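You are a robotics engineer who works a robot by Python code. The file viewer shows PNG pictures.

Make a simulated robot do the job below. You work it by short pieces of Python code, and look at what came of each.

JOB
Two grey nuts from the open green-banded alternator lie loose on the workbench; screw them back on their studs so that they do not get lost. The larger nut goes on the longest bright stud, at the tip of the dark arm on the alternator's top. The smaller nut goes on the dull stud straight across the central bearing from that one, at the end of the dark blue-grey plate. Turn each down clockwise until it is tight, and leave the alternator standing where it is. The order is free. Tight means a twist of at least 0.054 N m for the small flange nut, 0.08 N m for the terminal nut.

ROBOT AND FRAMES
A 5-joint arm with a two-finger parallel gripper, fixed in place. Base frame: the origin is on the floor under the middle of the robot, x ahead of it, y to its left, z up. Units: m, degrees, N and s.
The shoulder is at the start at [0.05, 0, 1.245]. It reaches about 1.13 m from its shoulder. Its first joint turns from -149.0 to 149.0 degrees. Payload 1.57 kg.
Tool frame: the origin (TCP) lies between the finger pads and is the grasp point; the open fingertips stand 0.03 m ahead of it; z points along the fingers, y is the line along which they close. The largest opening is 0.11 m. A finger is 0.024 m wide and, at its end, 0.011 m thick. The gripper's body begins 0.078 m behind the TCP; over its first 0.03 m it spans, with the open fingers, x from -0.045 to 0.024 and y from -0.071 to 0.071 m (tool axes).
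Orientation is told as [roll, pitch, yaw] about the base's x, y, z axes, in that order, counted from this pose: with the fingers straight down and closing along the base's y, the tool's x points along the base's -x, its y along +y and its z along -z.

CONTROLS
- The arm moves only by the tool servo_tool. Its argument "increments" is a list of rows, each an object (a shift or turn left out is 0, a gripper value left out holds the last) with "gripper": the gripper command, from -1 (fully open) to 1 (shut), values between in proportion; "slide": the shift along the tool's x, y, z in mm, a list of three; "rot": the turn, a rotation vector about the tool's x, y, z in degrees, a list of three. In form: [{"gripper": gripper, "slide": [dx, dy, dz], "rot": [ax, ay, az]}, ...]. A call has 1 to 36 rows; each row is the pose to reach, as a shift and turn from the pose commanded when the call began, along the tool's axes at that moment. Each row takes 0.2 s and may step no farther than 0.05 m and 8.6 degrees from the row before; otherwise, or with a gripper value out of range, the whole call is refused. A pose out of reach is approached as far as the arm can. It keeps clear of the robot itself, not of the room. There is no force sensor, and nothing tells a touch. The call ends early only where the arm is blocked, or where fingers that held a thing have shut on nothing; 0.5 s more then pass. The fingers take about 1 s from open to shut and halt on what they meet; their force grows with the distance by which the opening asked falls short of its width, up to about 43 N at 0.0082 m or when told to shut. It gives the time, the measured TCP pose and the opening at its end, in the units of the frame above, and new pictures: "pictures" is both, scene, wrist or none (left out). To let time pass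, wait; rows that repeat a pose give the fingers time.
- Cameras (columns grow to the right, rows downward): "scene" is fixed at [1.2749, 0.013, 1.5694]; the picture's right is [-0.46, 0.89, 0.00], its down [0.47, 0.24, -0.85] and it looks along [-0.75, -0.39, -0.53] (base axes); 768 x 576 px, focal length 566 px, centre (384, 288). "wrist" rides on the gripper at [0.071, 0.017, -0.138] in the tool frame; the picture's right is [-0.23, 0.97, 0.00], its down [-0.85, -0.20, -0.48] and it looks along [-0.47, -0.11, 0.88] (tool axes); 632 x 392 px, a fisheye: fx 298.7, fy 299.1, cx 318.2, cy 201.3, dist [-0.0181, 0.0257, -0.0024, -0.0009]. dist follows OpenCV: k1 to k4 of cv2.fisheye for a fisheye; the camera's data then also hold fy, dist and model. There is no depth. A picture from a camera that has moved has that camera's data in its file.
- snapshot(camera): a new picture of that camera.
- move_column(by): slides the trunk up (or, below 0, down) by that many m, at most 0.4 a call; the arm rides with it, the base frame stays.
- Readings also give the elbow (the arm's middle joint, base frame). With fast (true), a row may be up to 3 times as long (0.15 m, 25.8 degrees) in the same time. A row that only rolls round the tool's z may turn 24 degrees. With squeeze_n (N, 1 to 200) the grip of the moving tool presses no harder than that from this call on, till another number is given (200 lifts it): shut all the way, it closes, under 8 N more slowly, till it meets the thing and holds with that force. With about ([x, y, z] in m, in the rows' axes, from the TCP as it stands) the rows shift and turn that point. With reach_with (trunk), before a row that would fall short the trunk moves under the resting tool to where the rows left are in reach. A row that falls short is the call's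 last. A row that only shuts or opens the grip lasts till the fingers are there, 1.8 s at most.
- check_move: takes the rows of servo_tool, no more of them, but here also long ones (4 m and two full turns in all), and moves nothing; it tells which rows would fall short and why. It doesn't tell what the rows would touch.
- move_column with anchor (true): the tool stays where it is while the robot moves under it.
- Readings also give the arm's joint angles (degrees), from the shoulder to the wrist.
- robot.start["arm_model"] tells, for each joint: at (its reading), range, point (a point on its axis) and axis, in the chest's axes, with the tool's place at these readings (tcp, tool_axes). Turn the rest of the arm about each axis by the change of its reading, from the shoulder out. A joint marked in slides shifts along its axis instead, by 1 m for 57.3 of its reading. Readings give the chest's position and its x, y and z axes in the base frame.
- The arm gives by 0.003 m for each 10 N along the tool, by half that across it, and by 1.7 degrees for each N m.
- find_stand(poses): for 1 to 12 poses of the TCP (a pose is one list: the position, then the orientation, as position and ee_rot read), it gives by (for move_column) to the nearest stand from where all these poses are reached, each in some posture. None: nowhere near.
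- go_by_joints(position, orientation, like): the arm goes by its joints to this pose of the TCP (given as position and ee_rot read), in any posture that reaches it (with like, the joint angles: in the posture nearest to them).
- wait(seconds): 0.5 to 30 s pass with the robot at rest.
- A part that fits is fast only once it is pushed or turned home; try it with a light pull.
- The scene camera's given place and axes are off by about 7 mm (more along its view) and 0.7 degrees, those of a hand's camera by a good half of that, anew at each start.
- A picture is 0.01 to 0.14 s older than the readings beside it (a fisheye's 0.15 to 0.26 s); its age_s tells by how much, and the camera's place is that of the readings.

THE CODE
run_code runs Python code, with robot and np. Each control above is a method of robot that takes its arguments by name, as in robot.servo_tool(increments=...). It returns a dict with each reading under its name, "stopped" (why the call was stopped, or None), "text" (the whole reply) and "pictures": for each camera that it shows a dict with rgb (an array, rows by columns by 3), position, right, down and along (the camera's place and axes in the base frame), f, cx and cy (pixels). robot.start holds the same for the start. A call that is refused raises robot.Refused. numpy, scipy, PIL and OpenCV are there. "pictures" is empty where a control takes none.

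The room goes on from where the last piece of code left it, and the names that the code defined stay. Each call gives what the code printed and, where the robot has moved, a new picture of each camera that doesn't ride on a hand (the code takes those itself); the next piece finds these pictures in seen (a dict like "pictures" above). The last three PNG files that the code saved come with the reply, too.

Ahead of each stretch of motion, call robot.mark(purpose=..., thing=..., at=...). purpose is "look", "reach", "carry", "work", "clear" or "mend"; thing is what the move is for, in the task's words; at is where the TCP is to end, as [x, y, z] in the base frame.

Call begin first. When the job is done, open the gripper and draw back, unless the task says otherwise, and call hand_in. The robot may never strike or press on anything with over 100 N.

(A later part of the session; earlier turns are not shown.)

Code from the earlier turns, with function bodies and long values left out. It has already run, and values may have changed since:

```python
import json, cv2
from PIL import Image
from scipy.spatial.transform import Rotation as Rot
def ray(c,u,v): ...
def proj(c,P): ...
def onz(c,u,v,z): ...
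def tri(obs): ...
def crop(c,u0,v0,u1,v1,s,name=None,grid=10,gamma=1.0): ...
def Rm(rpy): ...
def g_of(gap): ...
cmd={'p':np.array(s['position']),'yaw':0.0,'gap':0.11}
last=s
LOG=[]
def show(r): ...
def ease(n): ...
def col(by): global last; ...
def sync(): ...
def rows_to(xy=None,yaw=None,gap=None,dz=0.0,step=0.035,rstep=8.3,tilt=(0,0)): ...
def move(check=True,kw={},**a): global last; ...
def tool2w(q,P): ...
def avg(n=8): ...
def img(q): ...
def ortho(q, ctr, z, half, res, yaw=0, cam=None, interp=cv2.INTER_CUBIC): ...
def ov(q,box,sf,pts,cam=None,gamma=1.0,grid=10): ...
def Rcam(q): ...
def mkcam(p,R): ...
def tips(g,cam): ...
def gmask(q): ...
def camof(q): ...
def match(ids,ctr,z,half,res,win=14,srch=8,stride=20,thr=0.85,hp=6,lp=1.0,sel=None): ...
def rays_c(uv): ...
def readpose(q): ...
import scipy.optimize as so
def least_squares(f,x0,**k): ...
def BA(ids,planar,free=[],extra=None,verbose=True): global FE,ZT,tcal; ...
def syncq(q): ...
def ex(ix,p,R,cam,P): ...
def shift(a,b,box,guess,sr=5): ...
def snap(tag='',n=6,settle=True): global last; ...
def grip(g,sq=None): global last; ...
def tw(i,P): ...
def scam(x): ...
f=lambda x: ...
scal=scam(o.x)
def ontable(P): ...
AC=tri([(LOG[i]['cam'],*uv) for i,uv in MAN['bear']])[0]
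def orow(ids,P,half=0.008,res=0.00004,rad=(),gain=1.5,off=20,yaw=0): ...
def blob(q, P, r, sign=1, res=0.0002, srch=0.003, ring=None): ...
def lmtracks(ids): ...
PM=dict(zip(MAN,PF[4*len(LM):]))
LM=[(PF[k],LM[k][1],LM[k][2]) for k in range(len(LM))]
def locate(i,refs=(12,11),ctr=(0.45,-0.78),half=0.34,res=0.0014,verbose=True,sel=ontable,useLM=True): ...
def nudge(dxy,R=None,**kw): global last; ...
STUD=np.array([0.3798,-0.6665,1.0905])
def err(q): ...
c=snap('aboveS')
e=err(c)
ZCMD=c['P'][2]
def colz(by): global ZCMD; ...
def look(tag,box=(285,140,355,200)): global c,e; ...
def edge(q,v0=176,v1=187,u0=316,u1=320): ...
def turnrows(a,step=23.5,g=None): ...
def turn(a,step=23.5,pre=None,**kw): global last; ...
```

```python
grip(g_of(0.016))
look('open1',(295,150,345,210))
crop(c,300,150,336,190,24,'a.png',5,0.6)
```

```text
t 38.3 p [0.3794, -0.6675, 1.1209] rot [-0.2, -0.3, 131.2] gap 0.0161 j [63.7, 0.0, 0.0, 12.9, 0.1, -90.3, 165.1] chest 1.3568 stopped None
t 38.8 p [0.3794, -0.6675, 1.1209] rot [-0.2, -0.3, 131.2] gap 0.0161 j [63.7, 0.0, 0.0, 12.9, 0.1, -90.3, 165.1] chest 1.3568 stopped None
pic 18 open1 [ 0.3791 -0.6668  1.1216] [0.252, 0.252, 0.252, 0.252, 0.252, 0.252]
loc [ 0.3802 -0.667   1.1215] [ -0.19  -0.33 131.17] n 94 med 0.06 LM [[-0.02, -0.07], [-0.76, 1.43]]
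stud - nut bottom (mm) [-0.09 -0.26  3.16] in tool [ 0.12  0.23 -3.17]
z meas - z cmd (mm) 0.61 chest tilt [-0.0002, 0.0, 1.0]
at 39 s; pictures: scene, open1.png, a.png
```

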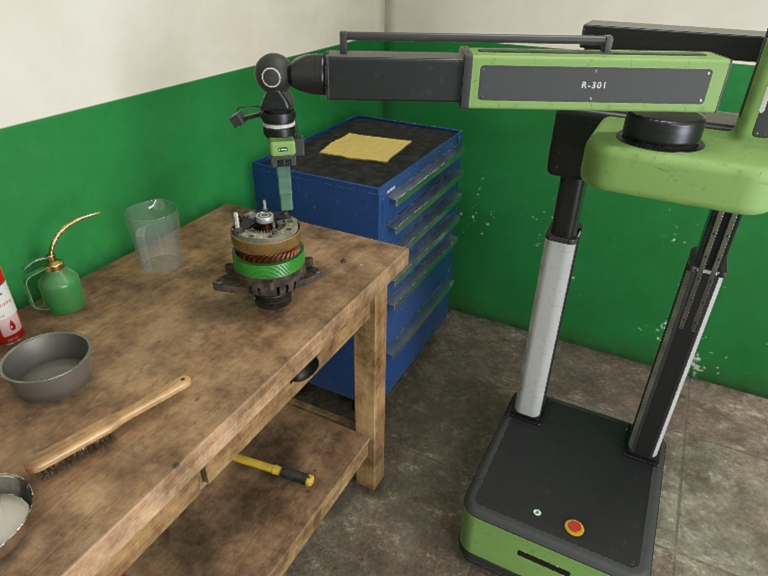

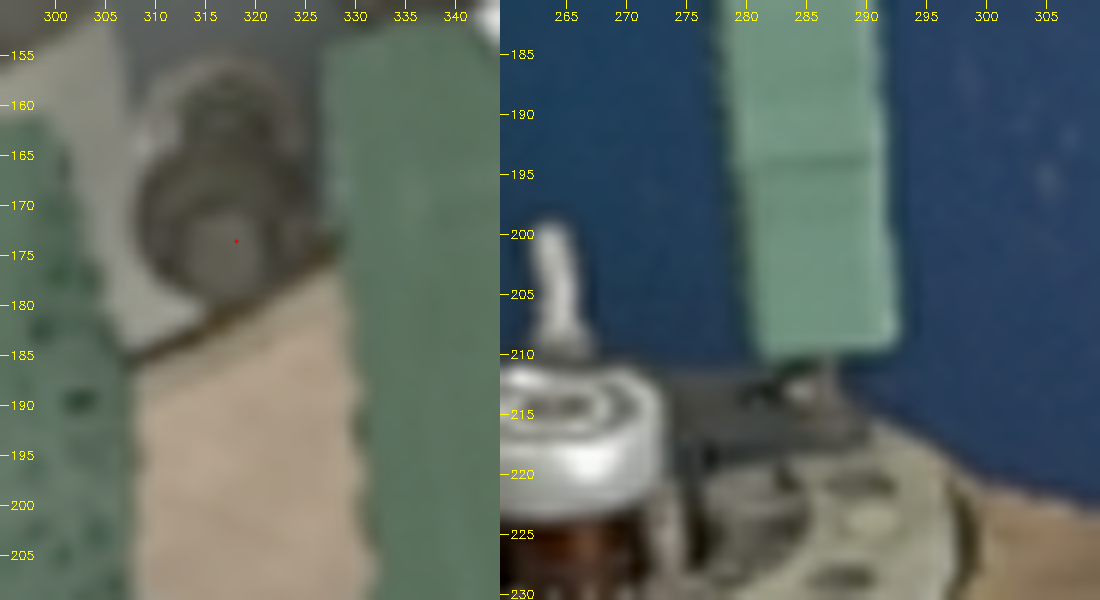

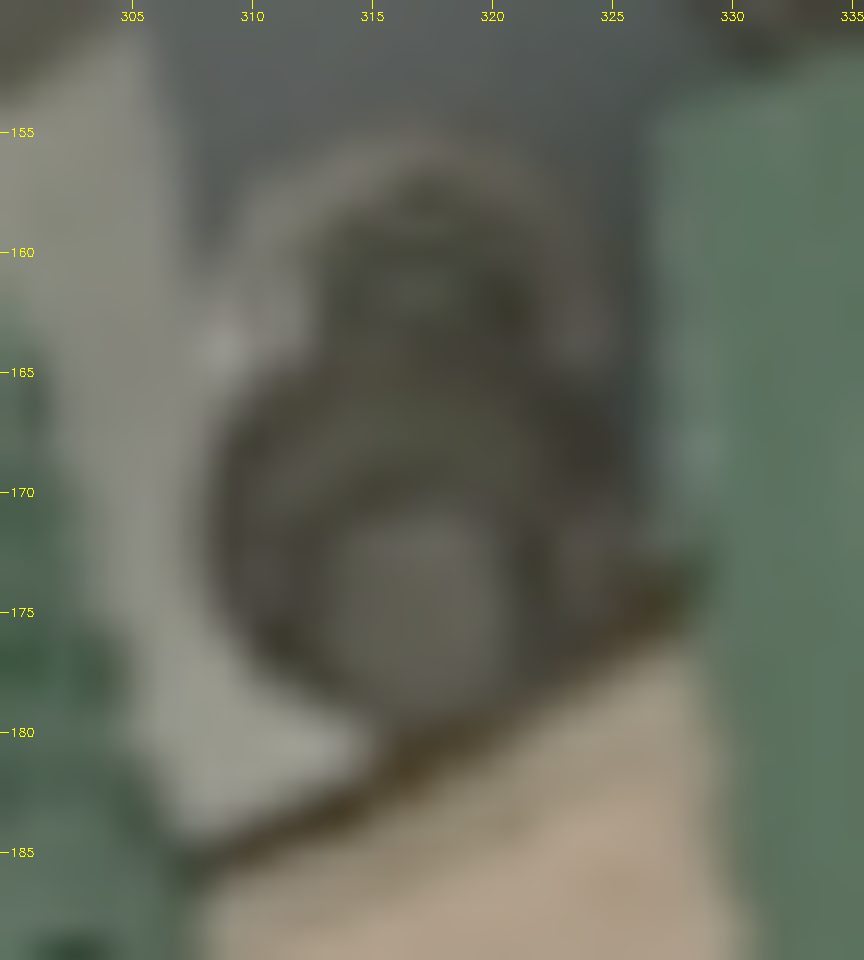

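```python
turn(-300)
look('back1',(295,150,345,210))
def circ(q,z,r,n=60):
    t=np.linspace(0,2*np.pi,n);return proj(q['cam'],np.c_[STUD[0]+r*np.cos(t),STUD[1]+r*np.sin(t),np.full(n,z)])
def nutpic(q,rings,box=(300,150,336,190),sf=18,lo=15,hi=130):
    qq={'rgb':(255*np.clip((img(q)-lo)/(hi-lo),0,1)**0.7).astype(np.uint8)}
    a=crop(qq,*box,sf,None,5)
    for z,r in rings:
        for u,v in circ(q,z,r,30): cv2.circle(a,(int((u-box[0]+.5)*sf),int((v-box[1]+.5)*sf)),1,(255,0,0),-1)
    return a
Image.fromarray(np.hstack([nutpic(LOG[i],[(1.0905,.002),(1.0855,.0056),(1.0713,.0055)]) for i in (18,19)])).save('a.png')
```

```text
t 42.2 p [0.3794, -0.6675, 1.1209] rot [0.3, -0.3, 71.0] gap 0.0161 j [63.7, 0.0, 0.0, 12.9, -0.1, -90.3, -134.7] chest 1.3568 stopped None
t 42.7 p [0.3794, -0.6675, 1.1209] rot [0.2, -0.3, 70.9] gap 0.0161 j [63.7, 0.0, 0.0, 12.9, 0.0, -90.3, -134.6] chest 1.3568 stopped None
pic 19 back1 [ 0.3803 -0.6666  1.1208] [0.225, 0.225, 0.225, 0.225, 0.225, 0.225]
loc [ 0.3794 -0.6667  1.1213] [ 0.24 -0.21 71.05] n 266 med 0.06 LM [[0.41, 1.0], [-1.06, -1.61], [-0.83, -0.71]]
stud - nut bottom (mm) [ 0.1  -0.47  3.36] in tool [ 0.39 -0.23 -3.36]
z meas - z cmd (mm) 0.42 chest tilt [-0.0002, 0.0, 1.0]
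at 43 s; pictures: scene, back1.png, a.png
```

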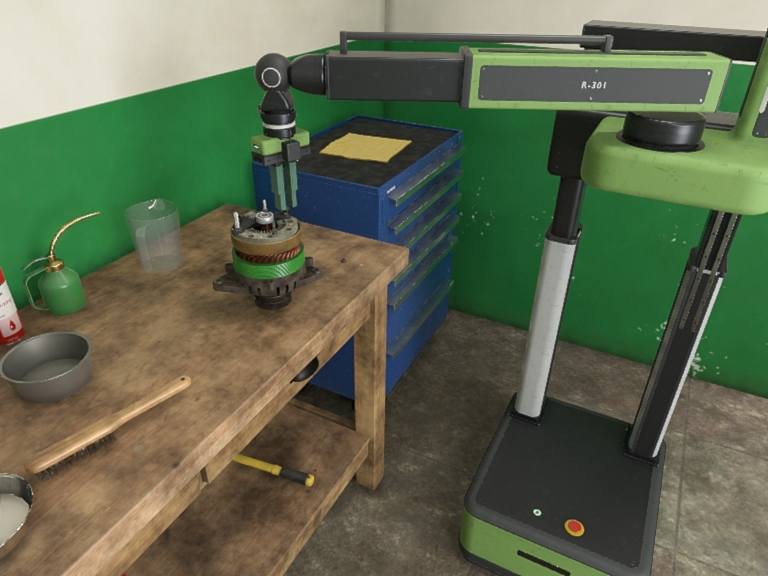

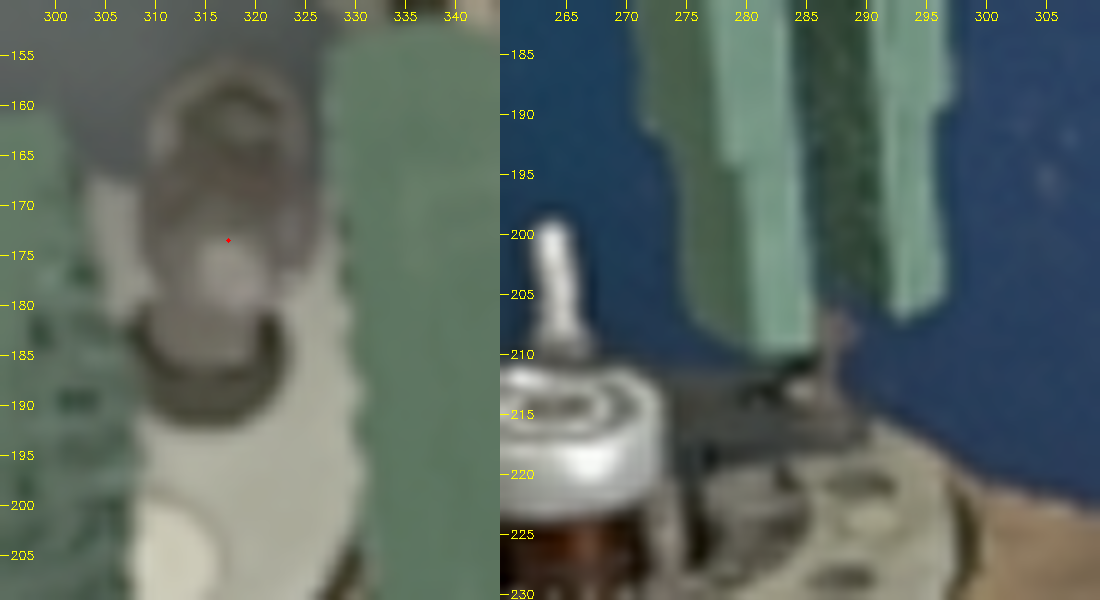

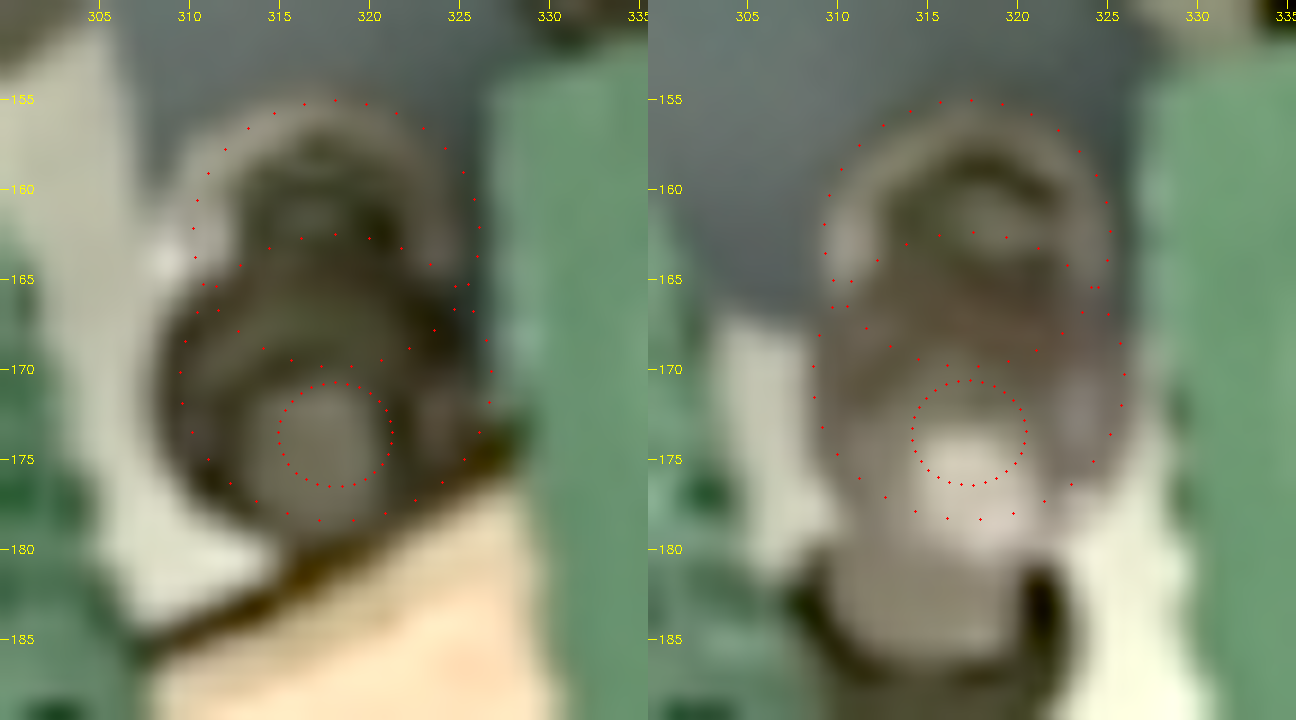

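```python
def chk(ids,P,half,res):
    out=[]
    for i in ids:
        o=np.clip(ortho(LOG[i],P,P[2],half,res,0,LOG[i]['cam'])[0]*1.2,0,255).astype(np.uint8).copy();n=o.shape[0]
        for Q in [l[0] for l in LM]+[PM['Bt'],PM['Sb'],PM['pin']]:
            C=LOG[i]['cam']['position'];Qp=C+(Q-C)*(P[2]-C[2])/(Q[2]-C[2])
            cv2.circle(o,(int((Qp[1]-P[1])/res+n/2),int((Qp[0]-P[0])/res+n/2)),2,(255,0,0),-1)
        out.append(o)
    return np.hstack(out)
Image.fromarray(np.vstack([chk([16,17],[AC[0],AC[1],1.0655],0.075,0.00025),chk([18,19],[AC[0],AC[1],1.0655],0.075,0.00025)])).save('b.png')
for i in (13,16,17,18,19):
    q=LOG[i];o=[]
    for P,r,sg in LM:
        uv=blob(q,P,r,sg,srch=0.004)
        o.append(None if uv is None else ((onz(q['cam'],*uv,P[2])-P)[:2]*1000).round(2).tolist())
    print(i,o)
Image.fromarray(np.hstack([crop(LOG[i]['scene'],205,190,335,320,5,None,10,0.8) for i in (16,19)])).save('c.png')
for nm,box in (('earL',(212,274,232,294)),('earR',(308,254,326,280)),('foot',(253,296,293,312)),('big',(229,208,243,230))):
    print(nm,[shift(LOG[13]['scene']['rgb'],LOG[i]['scene']['rgb'],box,(0,0))[0] for i in (16,17,18,19)])
```

```text
13 [[0.04, 0.11], [0.01, 0.0], [-0.07, -0.0], [-0.21, -0.31]]
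16 [[0.04, 0.05], [-0.13, -0.01], [-0.01, 0.08], [0.0, -0.16]]
17 [[-0.03, 0.03], [-0.13, -1.09], None, None]
18 [[-0.03, 0.03], [-0.13, -1.12], None, None]
19 [None, [-0.34, -0.88], [-0.0, 1.37], [-0.19, 0.73]]
earL [array([-0.06, -0.05]), array([-0.18, -0.54]), array([-0.14, -0.55]), array([-0.18, -0.53])]
earR [array([0.02, 0.01]), array([0.04, 0.39]), array([0.04, 0.41]), array([0.01, 0.38])]
foot [array([-0.01,  0.01]), array([ 0.02, -0.  ]), array([ 0.03, -0.  ]), array([ 0.01, -0.  ])]
big [array([-0.03, -0.02]), array([-0.33, -0.17]), array([-0.35, -0.16]), array([-0.33, -0.17])]
at 43 s; pictures: b.png, c.png
```

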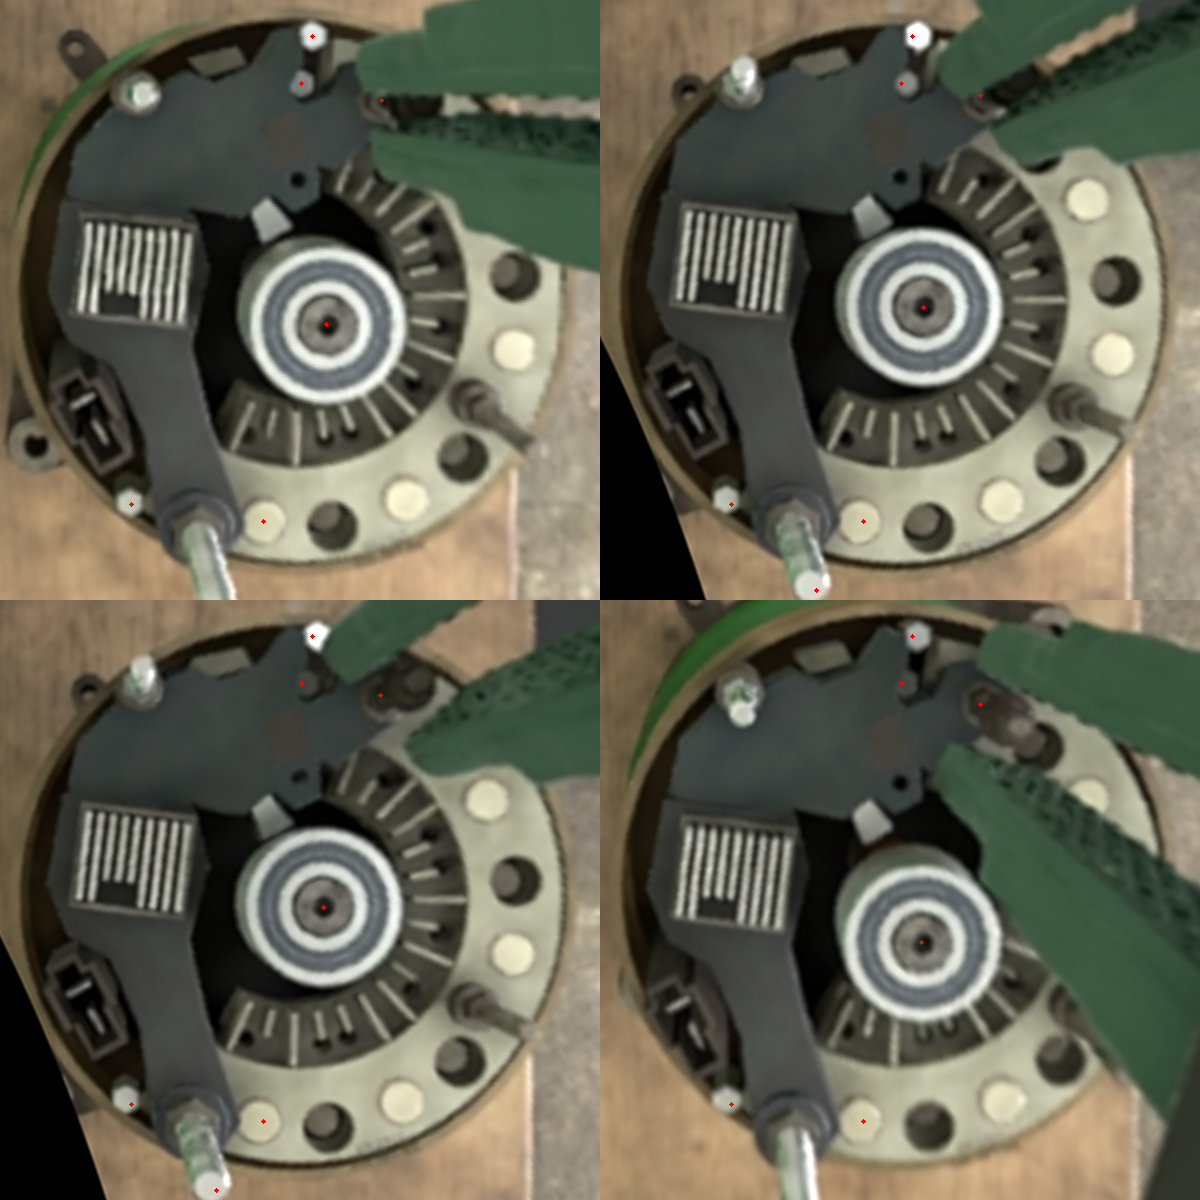

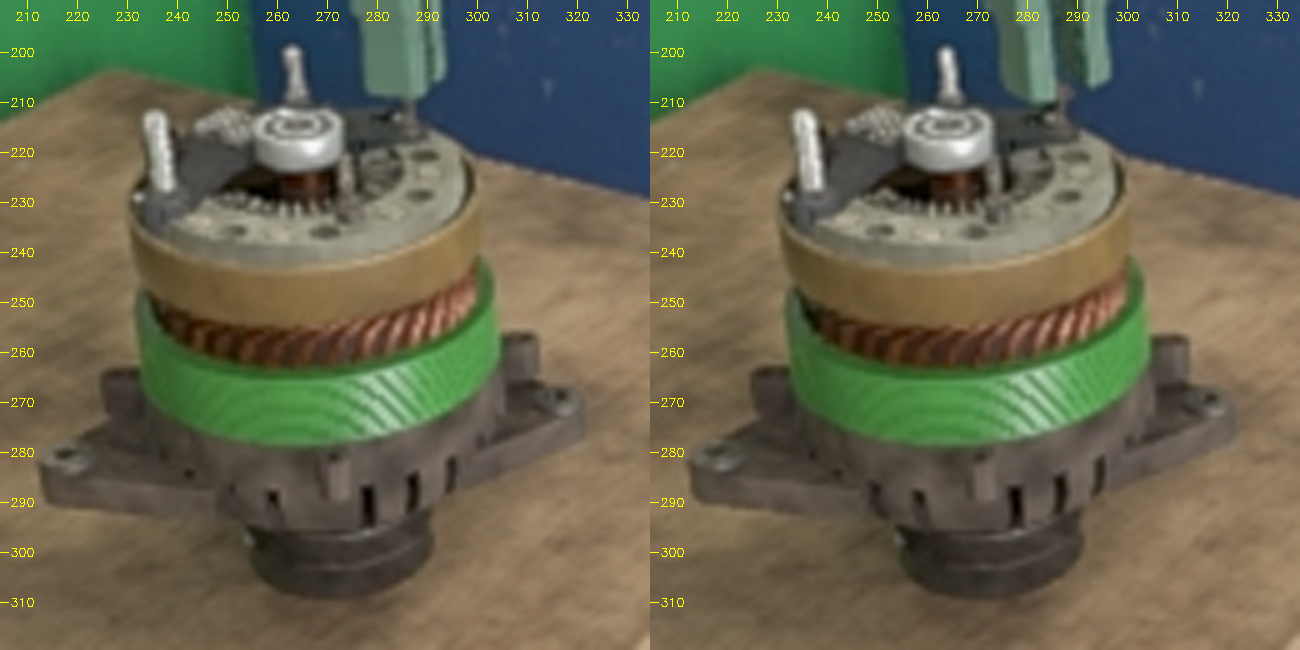

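```python
LM0=[(l[0].copy(),l[1],l[2]) for l in LM];AC0=LM0[0][0].copy()
# more marks, from view 16 / 17
q=LOG[16];Zd=LM0[1][0][2]
def fromortho(x,y): return np.array([AC[0]+(y-300)*.00025,AC[1]+(x-300)*.00025,Zd])
for x,y in ((406,498),(514,350)):
    uv=blob(q,fromortho(x,y),0.005,1,srch=0.002);print(uv);LM0.append((onz(q['cam'],*uv,Zd),0.005,1))
LM0[1]=(LM0[1][0],0.005,1);del LM0[3]
Pp=PM['pin'];uv=blob(q,Pp,0.003,1,srch=0.002);LM0.append((onz(q['cam'],*uv,Pp[2]),0.003,1))
for l in LM0: print(l,np.hypot(*(l[0]-AC0)[:2]),np.degrees(np.arctan2(*(l[0]-AC0)[1::-1])))
ALT=np.array([0,0,-1.15])
def alt(P,A=None):
    A=ALT if A is None else A
    return AC0+Rot.from_euler('z',A[2],degrees=True).apply(np.asarray(P)-AC0)+[A[0]*1e-3,A[1]*1e-3,0]
STUD0=np.array([0.3798,-0.6665,1.0905])
def fitalt(q):
    global ALT,STUD
    A=[];B=[]
    for P,r,sg in LM0:
        uv=blob(q,alt(P),r,sg,srch=0.003)
        if uv is not None: A.append(P);B.append(onz(q['cam'],*uv,P[2]))
    if len(A)<2: print('few marks',len(A));return
    A=np.array(A);B=np.array(B);a0=ALT.copy()
    o=so.least_squares(lambda x:np.r_[((alt(A,x)-B)[:,:2]*1000).ravel(),(x-a0)*.03],a0,loss='soft_l1',f_scale=.2)
    ALT=o.x;STUD=alt(STUD0);q['alt']=ALT.copy();print('alternator',ALT.round(2),'n',len(A),'res',np.abs(o.fun).max().round(2))
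out=[]
for i,a in ((16,0),(17,-1.1),(18,-1.1),(19,-1.1)):
    ALT=np.array([0,0,a],float);locate(i,useLM=False);fitalt(LOG[i]);err(LOG[i])
    out.append(nutpic(LOG[i],[(1.0905,.002),(1.0855,.0056),(1.0713,.0055)],box=(305,152,329,188),sf=16,lo=10,hi=110))
Image.fromarray(np.hstack(out)).save('a.png')
```

```text
[189.4908 177.8586]
None
Traceback (most recent call last):
  File "code38", line 7, in <module>
    uv=blob(q,fromortho(x,y),0.005,1,srch=0.002);print(uv);LM0.append((onz(q['cam'],*uv,Zd),0.005,1))
                                                                       ~~~^^^^^^^^^^^^^^^^^
TypeError: Value after * must be an iterable, not NoneType
at 43 s; pictures: none, as the robot has not moved
```

```python
uv=blob(LOG[11],fromortho(514,350),0.005,1,srch=0.002);LM0.append((onz(LOG[11]['cam'],*uv,Zd),0.005,1))
LM0[1]=(LM0[1][0],0.005,1);del LM0[3]
Pp=PM['pin'];uv=blob(q,Pp,0.003,1,srch=0.002);LM0.append((onz(q['cam'],*uv,Pp[2]),0.003,1))
for l in LM0: print(l,np.hypot(*(l[0]-AC0)[:2]),np.degrees(np.arctan2(*(l[0]-AC0)[1::-1])))
ALT=np.array([0,0,-1.15])
def alt(P,A=None):
    A=ALT if A is None else A
    return AC0+Rot.from_euler('z',A[2],degrees=True).apply(np.asarray(P)-AC0)+[A[0]*1e-3,A[1]*1e-3,0]
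STUD0=np.array([0.3798,-0.6665,1.0905])
def fitalt(q):
    global ALT,STUD
    A=[];B=[]
    for P,r,sg in LM0:
        uv=blob(q,alt(P),r,sg,srch=0.003)
        if uv is not None: A.append(P);B.append(onz(q['cam'],*uv,P[2]))
    if len(A)<2: print('few marks',len(A));return
    A=np.array(A);B=np.array(B);a0=ALT.copy()
    o=so.least_squares(lambda x:np.r_[((alt(A,x)-B)[:,:2]*1000).ravel(),(x-a0)*.03],a0,loss='soft_l1',f_scale=.2)
    ALT=o.x;STUD=alt(STUD0);q['alt']=ALT.copy();print('alternator',ALT.round(2),'n',len(A),'res',np.abs(o.fun).max().round(2))
out=[]
for i,a in ((16,0),(17,-1.1),(18,-1.1),(19,-1.1)):
    ALT=np.array([0,0,a],float);locate(i,useLM=False);fitalt(LOG[i]);err(LOG[i])
    out.append(nutpic(LOG[i],[(1.0905,.002),(1.0855,.0056),(1.0713,.0055)],box=(305,152,329,188),sf=16,lo=10,hi=110))
Image.fromarray(np.hstack(out)).save('a.png')
```

```text
(array([ 0.43  , -0.6849,  1.0862]), 0.0095, 1) 0.0 0.0
(array([ 0.4855, -0.6942,  1.0654]), 0.005, 1) 0.05622886702809564 -9.473392823602998
(array([ 0.3641, -0.6819,  1.0655]), 0.0035, 1) 0.06603932054967455 177.33598301277388
(array([ 0.4802, -0.6583,  1.0654]), 0.005, 1) 0.05678126039995421 27.942068790815313
(array([ 0.4424, -0.6312,  1.0654]), 0.005, 1) 0.05513122757429308 77.04233083504324
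(array([ 0.4807, -0.7276,  1.0654]), 0.003, 1) 0.06620560263540755 -40.09453489838191
loc [ 0.3798 -0.6671  1.1219] [  0.05  -0.2  100.78] n 252 med 0.05 LM []
alternator [-0.09  0.13 -0.01] n 5 res 0.1
stud - nut bottom (mm) [-0.12 -0.04  2.84] in tool [ 0.    0.13 -2.84]
loc [ 0.3802 -0.6669  1.1215] [ -0.19  -0.3  131.13] n 96 med 0.07 LM []
alternator [-0.16  0.02 -1.11] n 5 res 0.19
stud - nut bottom (mm) [0.11 0.64 3.23] in tool [-0.42 -0.52 -3.22]
loc [ 0.38   -0.667   1.1215] [ -0.2   -0.3  131.17] n 93 med 0.06 LM []
alternator [-0.17  0.02 -1.16] n 5 res 0.17
stud - nut bottom (mm) [0.32 0.71 3.22] in tool [-0.34 -0.72 -3.22]
loc [ 0.3794 -0.6666  1.1213] [ 0.23 -0.2  71.04] n 266 med 0.06 LM []
alternator [-0.1   0.23 -1.02] n 3 res 0.03
stud - nut bottom (mm) [0.37 0.61 3.39] in tool [-0.71 -0.14 -3.39]
at 43 s; pictures: a.png
```

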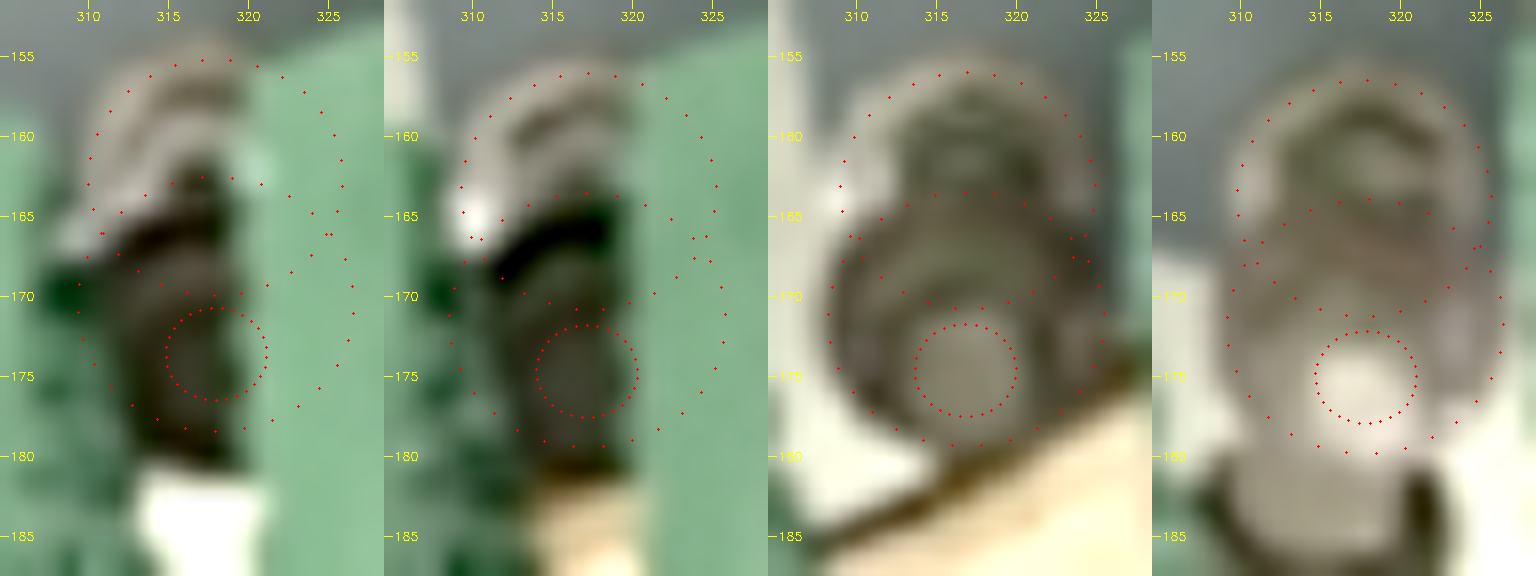

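```python
NH=np.array([0,0,0.0342])
def look(tag,rings=None,save=True):
    global c,e
    c=snap(tag);locate(len(LOG)-1,useLM=False);fitalt(c);e=err(c);print('z meas - z cmd (mm)',round((c['P'][2]-ZCMD)*1000,2),'chest tilt',last['chest axes'][2])
    zf=c['P'][2]-NH[2]+0.0005
    a=nutpic(c,rings or [(STUD[2],RS),(zf,RF)],box=(301,150,335,200),sf=12,lo=10,hi=HI)
    u,v=proj(scal,STUD).astype(int);b=crop(c['scene'],u-15,v-15,u+20,v+35,12,None,5,0.7)
    c['view']=np.hstack([a,b])
    if save: Image.fromarray(c['view']).save(tag+'.png')
RS,RF,HI=.002,.0056,140
nudge(np.array([0.0004,0.0012]))
colz(-0.0028)
grip(1,12)
look('g2')
```

```text
t 43.3 p [0.3807, -0.6667, 1.1215] rot [0.2, -0.1, 71.0] gap 0.0161 j [63.6, 0.0, 0.0, 12.9, 0.0, -90.3, -134.6] chest 1.3568 stopped None
t 43.9 p [0.3812, -0.6662, 1.1177] rot [0.2, -0.1, 71.0] gap 0.0161 j [63.5, 0.0, 0.0, 12.9, -0.1, -90.3, -134.5] chest 1.3548 stopped None
t 44.9 p [0.3803, -0.6666, 1.1188] rot [0.2, -0.1, 71.1] gap 0.0074 j [63.6, 0.0, 0.0, 12.9, 0.0, -90.3, -134.6] chest 1.3548 stopped None
t 45.4 p [0.3803, -0.6666, 1.1188] rot [0.3, -0.1, 71.1] gap 0.0073 j [63.6, 0.0, 0.0, 12.9, -0.1, -90.3, -134.6] chest 1.3548 stopped None
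pic 20 g2 [ 0.3808 -0.6658  1.119 ] [0.234, 0.234, 0.234, 0.234, 0.234, 0.234]
loc [ 0.3801 -0.6658  1.1182] [ 0.27 -0.2  71.01] n 263 med 0.06 LM []
alternator [-0.06  0.32 -1.01] n 4 res 0.14
stud - nut bottom (mm) [0.12 0.35 6.46] in tool [-0.39  0.03 -6.46]
z meas - z cmd (mm) 0.12 chest tilt [-0.0002, 0.0, 1.0]
at 45 s; pictures: scene, g2.png
```

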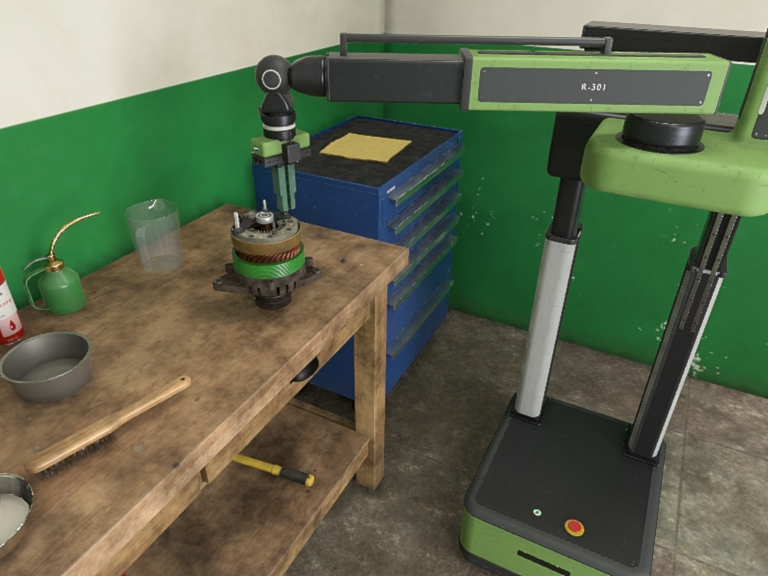

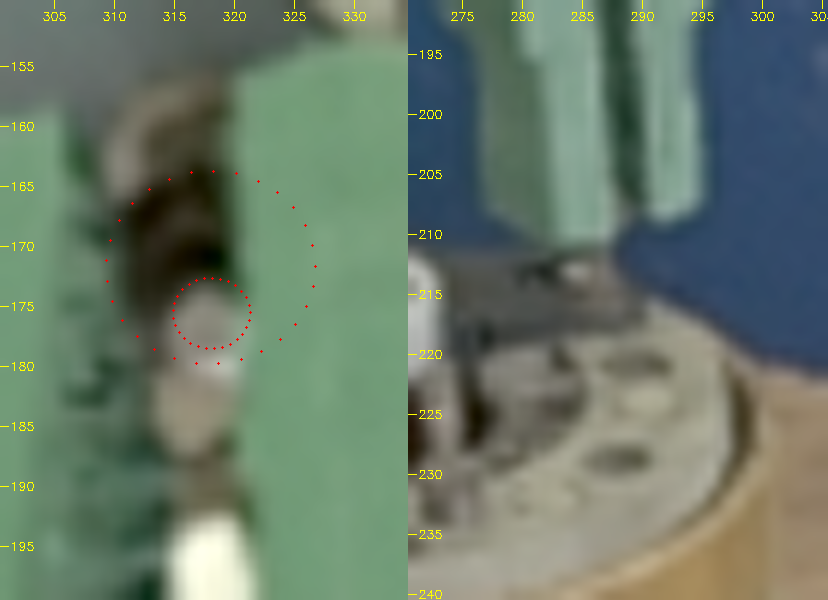

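```python
colz(-0.0006)
turn(300,20)
look('t2')
grip(g_of(0.016))
look('o2')
```

```text
t 46.0 p [0.3803, -0.6666, 1.1188] rot [0.3, -0.1, 71.1] gap 0.0073 j [63.6, 0.0, 0.0, 12.9, -0.1, -90.3, -134.6] chest 1.3548 stopped None
t 49.7 p [0.3811, -0.6657, 1.1181] rot [-0.2, -0.4, 131.1] gap 0.0074 j [63.6, 0.0, 0.0, 12.9, 0.1, -90.4, 165.3] chest 1.3544 stopped None
t 50.2 p [0.3811, -0.6658, 1.1181] rot [-0.2, -0.4, 131.0] gap 0.0074 j [63.6, 0.0, 0.0, 12.9, 0.1, -90.5, 165.4] chest 1.3545 stopped None
pic 21 t2 [ 0.3807 -0.6647  1.1185] [0.227, 0.227, 0.227, 0.227, 0.227, 0.227]
loc [ 0.3808 -0.6652  1.1182] [ -0.23  -0.4  130.97] n 94 med 0.06 LM []
alternator [-0.02  0.17 -2.44] n 5 res 0.18
stud - nut bottom (mm) [-0.12  0.69  6.54] in tool [-0.64 -0.39 -6.54]
z meas - z cmd (mm) 0.64 chest tilt [-0.0002, 0.0001, 1.0]
t 50.8 p [0.381, -0.6662, 1.1181] rot [-0.1, 0.1, 130.9] gap 0.0154 j [63.6, 0.0, 0.0, 12.8, 0.1, -90.0, 165.4] chest 1.3545 stopped None
t 51.3 p [0.3809, -0.6662, 1.118] rot [-0.1, 0.1, 131.0] gap 0.0154 j [63.7, 0.0, 0.0, 12.8, 0.1, -90.0, 165.4] chest 1.3545 stopped None
pic 22 o2 [ 0.3803 -0.6649  1.1176] [0.232, 0.232, 0.232, 0.232, 0.232, 0.232]
loc [ 0.3805 -0.6656  1.118 ] [ -0.12   0.09 130.95] n 91 med 0.06 LM []
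alternator [-0.11  0.14 -2.4 ] n 5 res 0.22
stud - nut bottom (mm) [-0.1   1.35  6.7 ] in tool [-1.08 -0.82 -6.7 ]
z meas - z cmd (mm) 0.48 chest tilt [-0.0002, 0.0, 1.0]
at 51 s; pictures: scene, t2.png, o2.png
```

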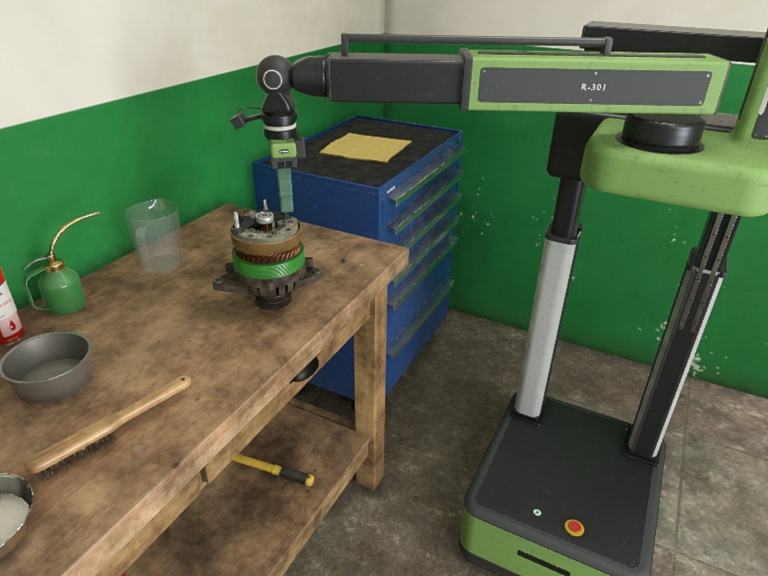

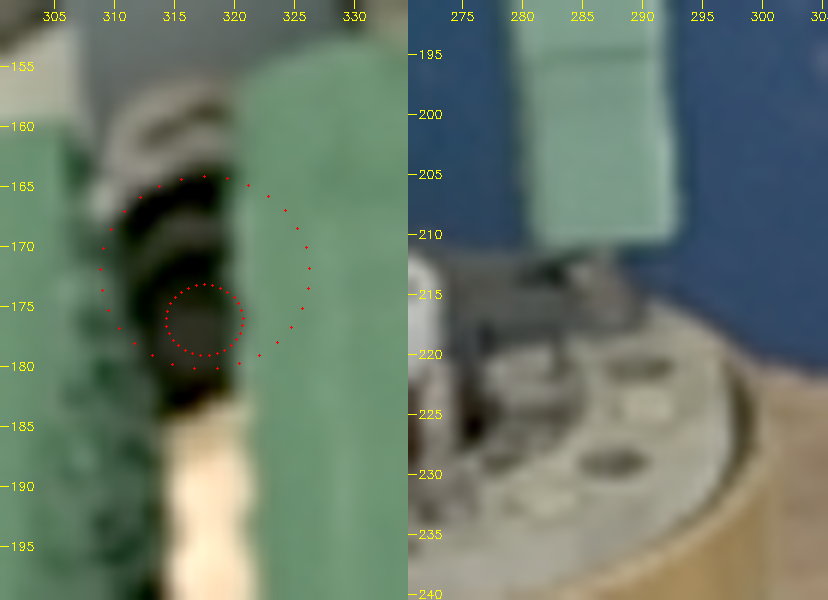

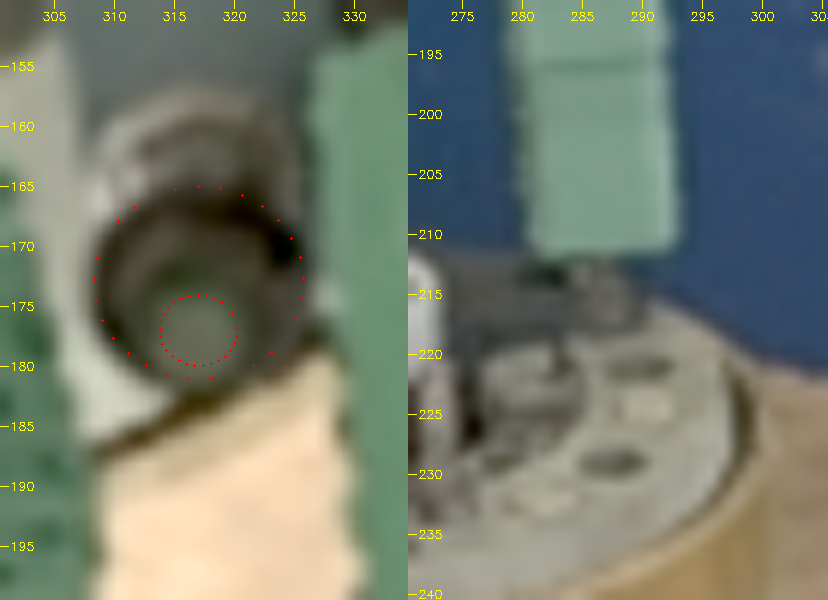

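```python
turn(-300)
nudge(np.array([0.0001,0.0006]))
colz(-0.0006)
grip(1,12)
turn(90,20)
look('m3')
crop(c,0,0,632,392,2,'w.png',50)
```

```text
t 54.7 p [0.3798, -0.6669, 1.1168] rot [0.2, 0.0, 71.1] gap 0.0154 j [63.6, 0.0, 0.0, 12.9, -0.1, -90.2, -134.7] chest 1.3545 stopped None
t 55.3 p [0.3803, -0.6666, 1.1168] rot [0.2, 0.0, 71.0] gap 0.0154 j [63.6, 0.0, 0.0, 12.9, -0.1, -90.1, -134.5] chest 1.3545 stopped None
t 56.0 p [0.3805, -0.6655, 1.1161] rot [0.1, 0.0, 71.0] gap 0.0154 j [63.6, 0.0, 0.0, 12.9, -0.1, -90.1, -134.5] chest 1.3536 stopped None
t 57.0 p [0.3805, -0.6656, 1.1163] rot [0.1, -0.1, 71.1] gap 0.0077 j [63.6, 0.0, 0.0, 12.8, -0.1, -90.1, -134.6] chest 1.3541 stopped None
t 58.8 p [0.381, -0.6649, 1.1175] rot [0.2, 0.1, -18.9] gap 0.0084 j [63.6, 0.0, 0.0, 12.8, 0.2, -90.2, -44.8] chest 1.3537 stopped None
t 59.3 p [0.3809, -0.665, 1.1175] rot [0.2, 0.1, -18.8] gap 0.0084 j [63.6, 0.0, 0.0, 12.8, 0.2, -90.2, -44.8] chest 1.3537 stopped None
pic 23 m3 [ 0.3806 -0.6651  1.117 ] [0.239, 0.239, 0.239, 0.239, 0.239, 0.239]
loc [ 0.3803 -0.6642  1.1169] [  0.22   0.11 -18.82] n 48 med 0.12 LM []
few marks 0
stud - nut bottom (mm) [ 0.18 -0.25  7.78] in tool [-0.24 -0.15 -7.78]
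z meas - z cmd (mm) 0.01 chest tilt [-0.0002, 0.0002, 1.0]
at 59 s; pictures: scene, m3.png, w.png
```

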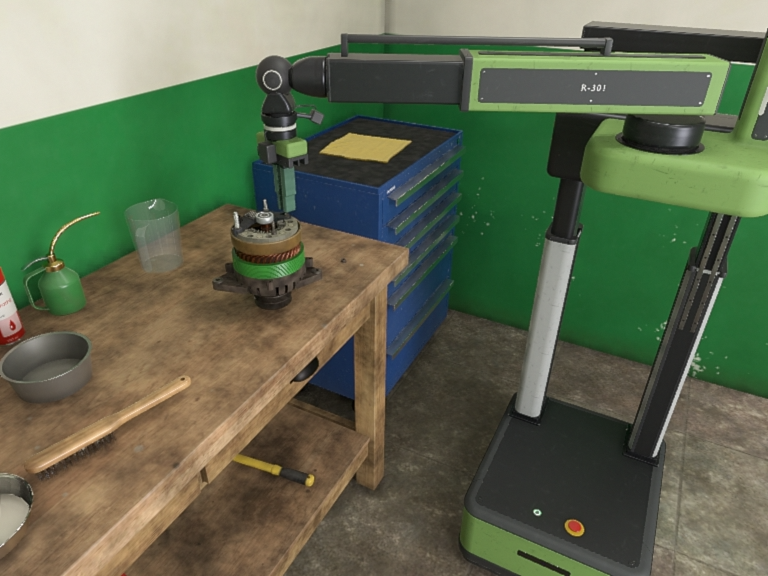

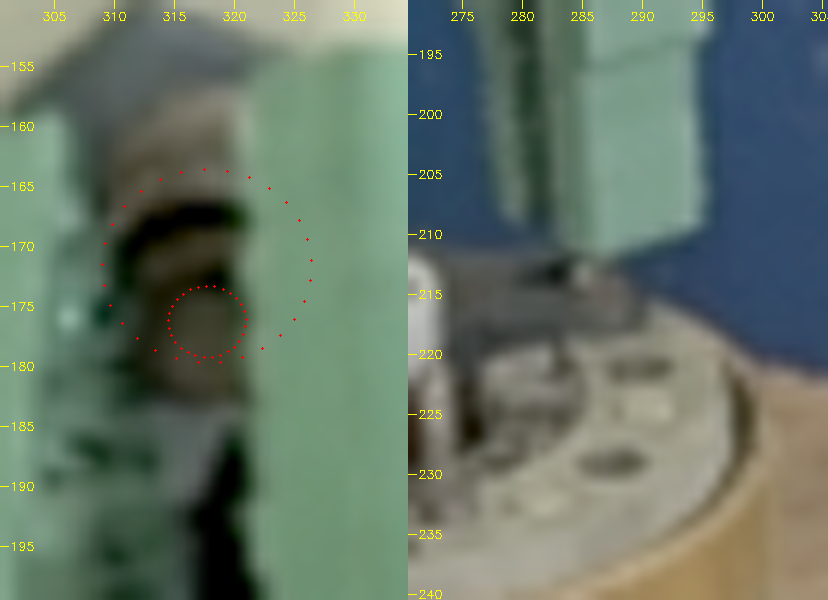

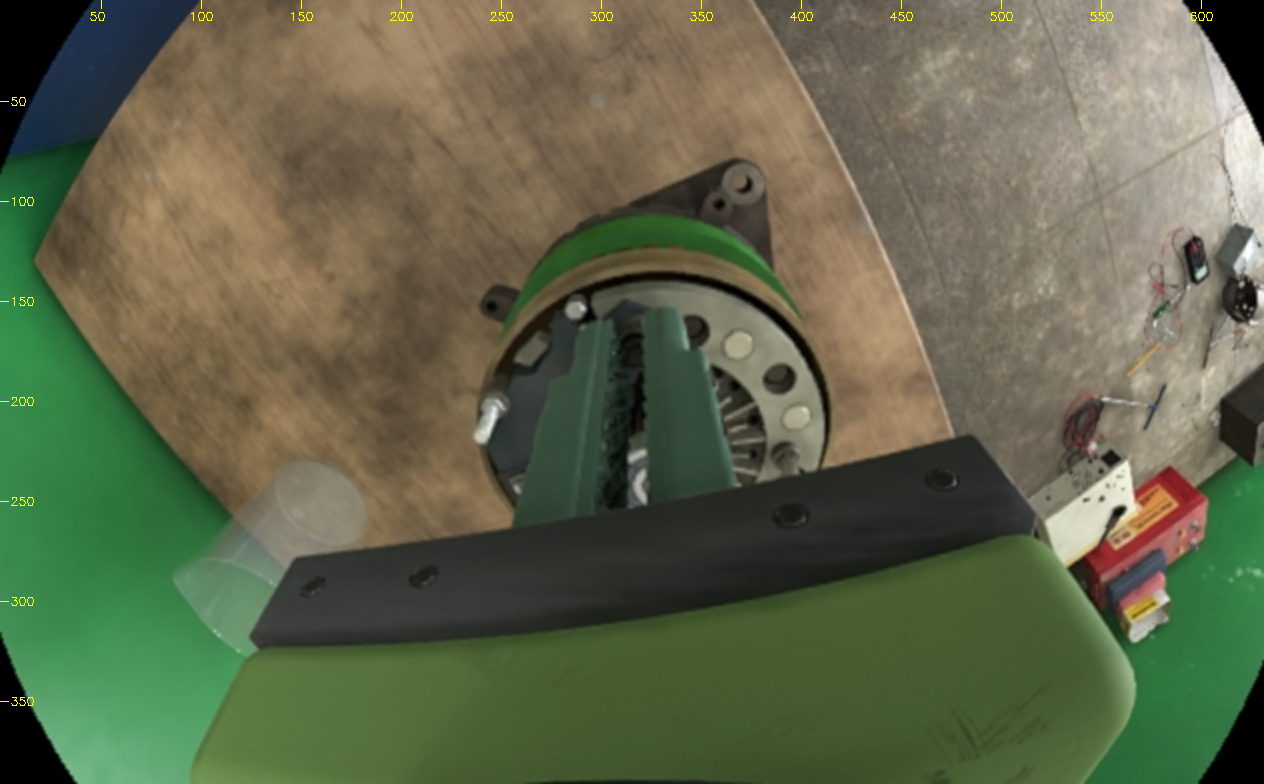

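```python
def rings_at(q,rings,**k):
    global STUD
    s_=STUD;STUD=alt(STUD0,q.get('alt',ALT));a=nutpic(q,rings,**k);STUD=s_;return a
out=[rings_at(LOG[i],[(1.0905,.002),(1.085,.0056),(1.0713,.0055)],box=(305,152,329,188),sf=14,lo=10,hi=120) for i in (18,19,20,21,22,23)]
out2=[rings_at(LOG[i],[],box=(305,152,329,188),sf=14,lo=10,hi=120) for i in (8,9)]
Image.fromarray(np.vstack([np.hstack(out[:4]),np.hstack(out[4:]+out2)])).save('a.png')
for nm,box in (('earL',(212,274,232,294)),('earR',(308,254,326,280)),('foot',(253,296,293,312)),('big',(229,208,243,230)),('bear',(253,208,273,226))):
    print(nm,[shift(LOG[13]['scene']['rgb'],LOG[i]['scene']['rgb'],box,(0,0))[0].tolist() for i in (19,20,21,22,23)])
q=c
for P,r,sg in LM0: print(proj(q['cam'],alt(P)))
Image.fromarray(ov(q,(230,130,420,250),6,[proj(q['cam'],alt(l[0])) for l in LM0])).save('b.png')
```

```text
earL [[-0.18, -0.53], [-0.2, -0.52], [-0.26, -1.04], [-0.21, -0.98], [-0.28, -1.07]]
earR [[0.01, 0.38], [-0.08, 0.39], [-0.05, 0.73], [0.03, 0.7], [-0.04, 0.74]]
foot [[0.01, -0.0], [0.01, -0.01], [0.06, 0.01], [0.02, 0.02], [0.02, 0.02]]
big [[-0.33, -0.17], [-0.31, -0.19], [-0.54, -0.07], [-0.5, -0.1], [-0.55, -0.19]]
bear [[0.15, 0.02], [0.12, 0.03], [0.1, 0.04], [0.1, 0.05], [0.18, 0.06]]
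[330.3821 241.6608]
[350.2453 275.597 ]
[286.9721 154.0754]
[385.0673 255.1265]
[398.0172 207.6127]
[314.7671 285.9862]
at 59 s; pictures: a.png, b.png
```

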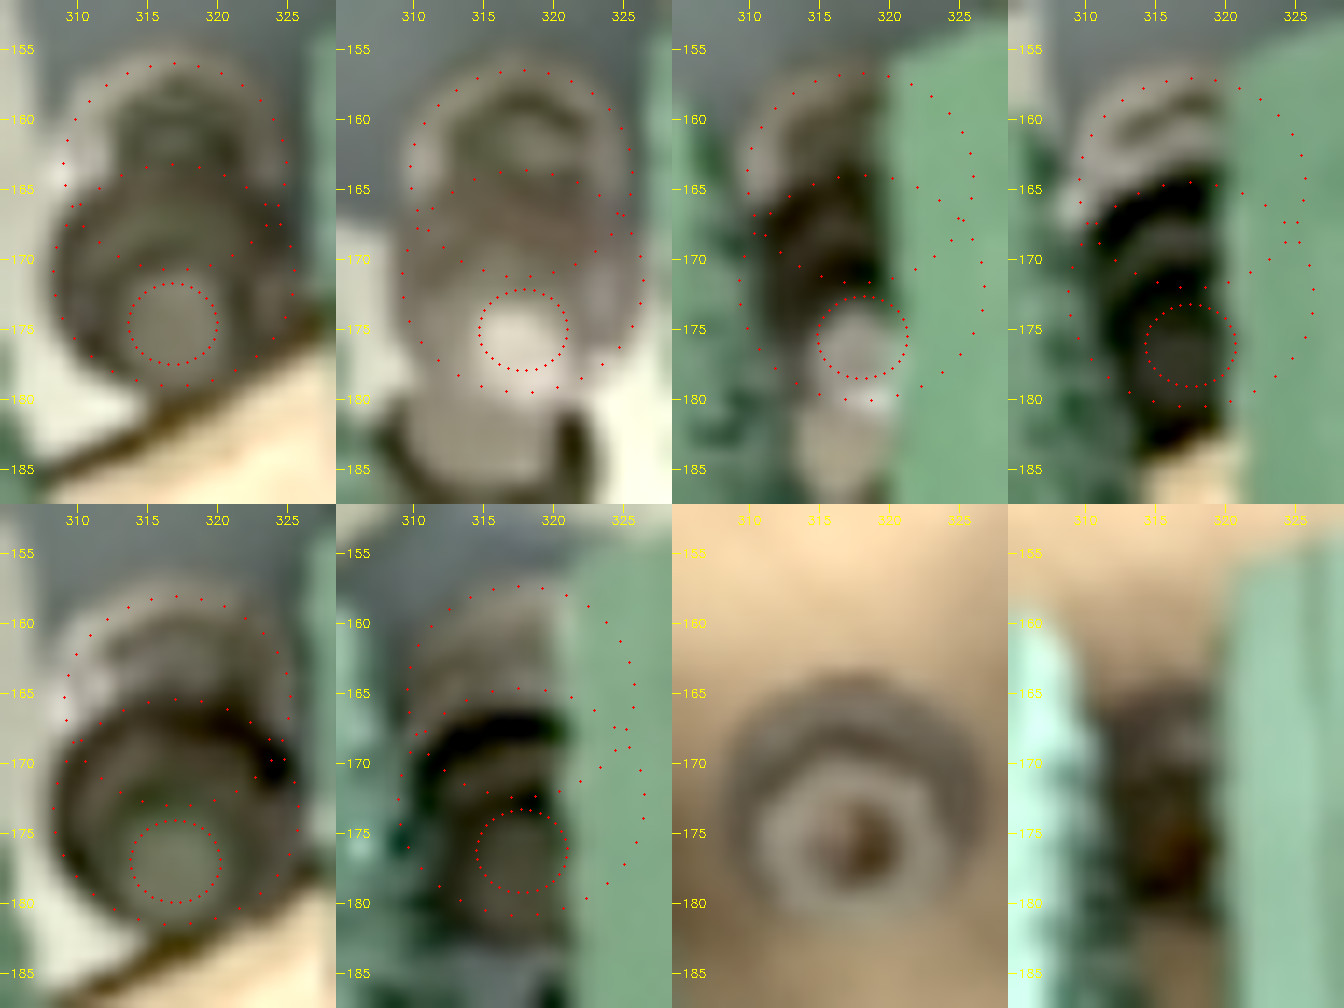

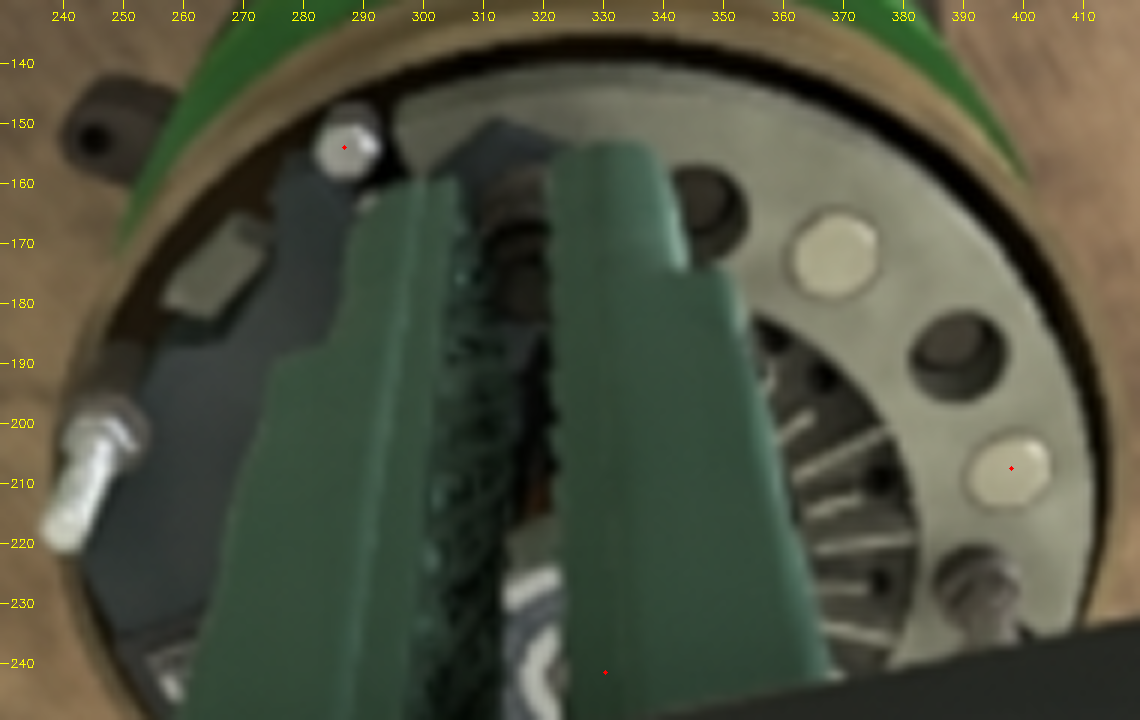

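```python
turn(30,12)
c=snap('m3b')
Image.fromarray(np.hstack([nutpic(LOG[i],[],box=(305,152,329,188),sf=20,lo=10,hi=90) for i in (23,24)])).save('a.png')
```

```text
t 60.5 p [0.3811, -0.6652, 1.1173] rot [-0.1, 0.2, -48.7] gap 0.0073 j [63.6, 0.0, 0.0, 12.8, 0.0, -90.1, -14.7] chest 1.3537 stopped None
t 61.0 p [0.3811, -0.6652, 1.1173] rot [0.0, 0.2, -48.7] gap 0.0072 j [63.6, 0.0, 0.0, 12.8, 0.1, -90.1, -14.7] chest 1.3537 stopped None
pic 24 m3b [ 0.3805 -0.6659  1.1174] [0.248, 0.248, 0.248, 0.248, 0.248, 0.248]
at 61 s; pictures: scene, a.png
```

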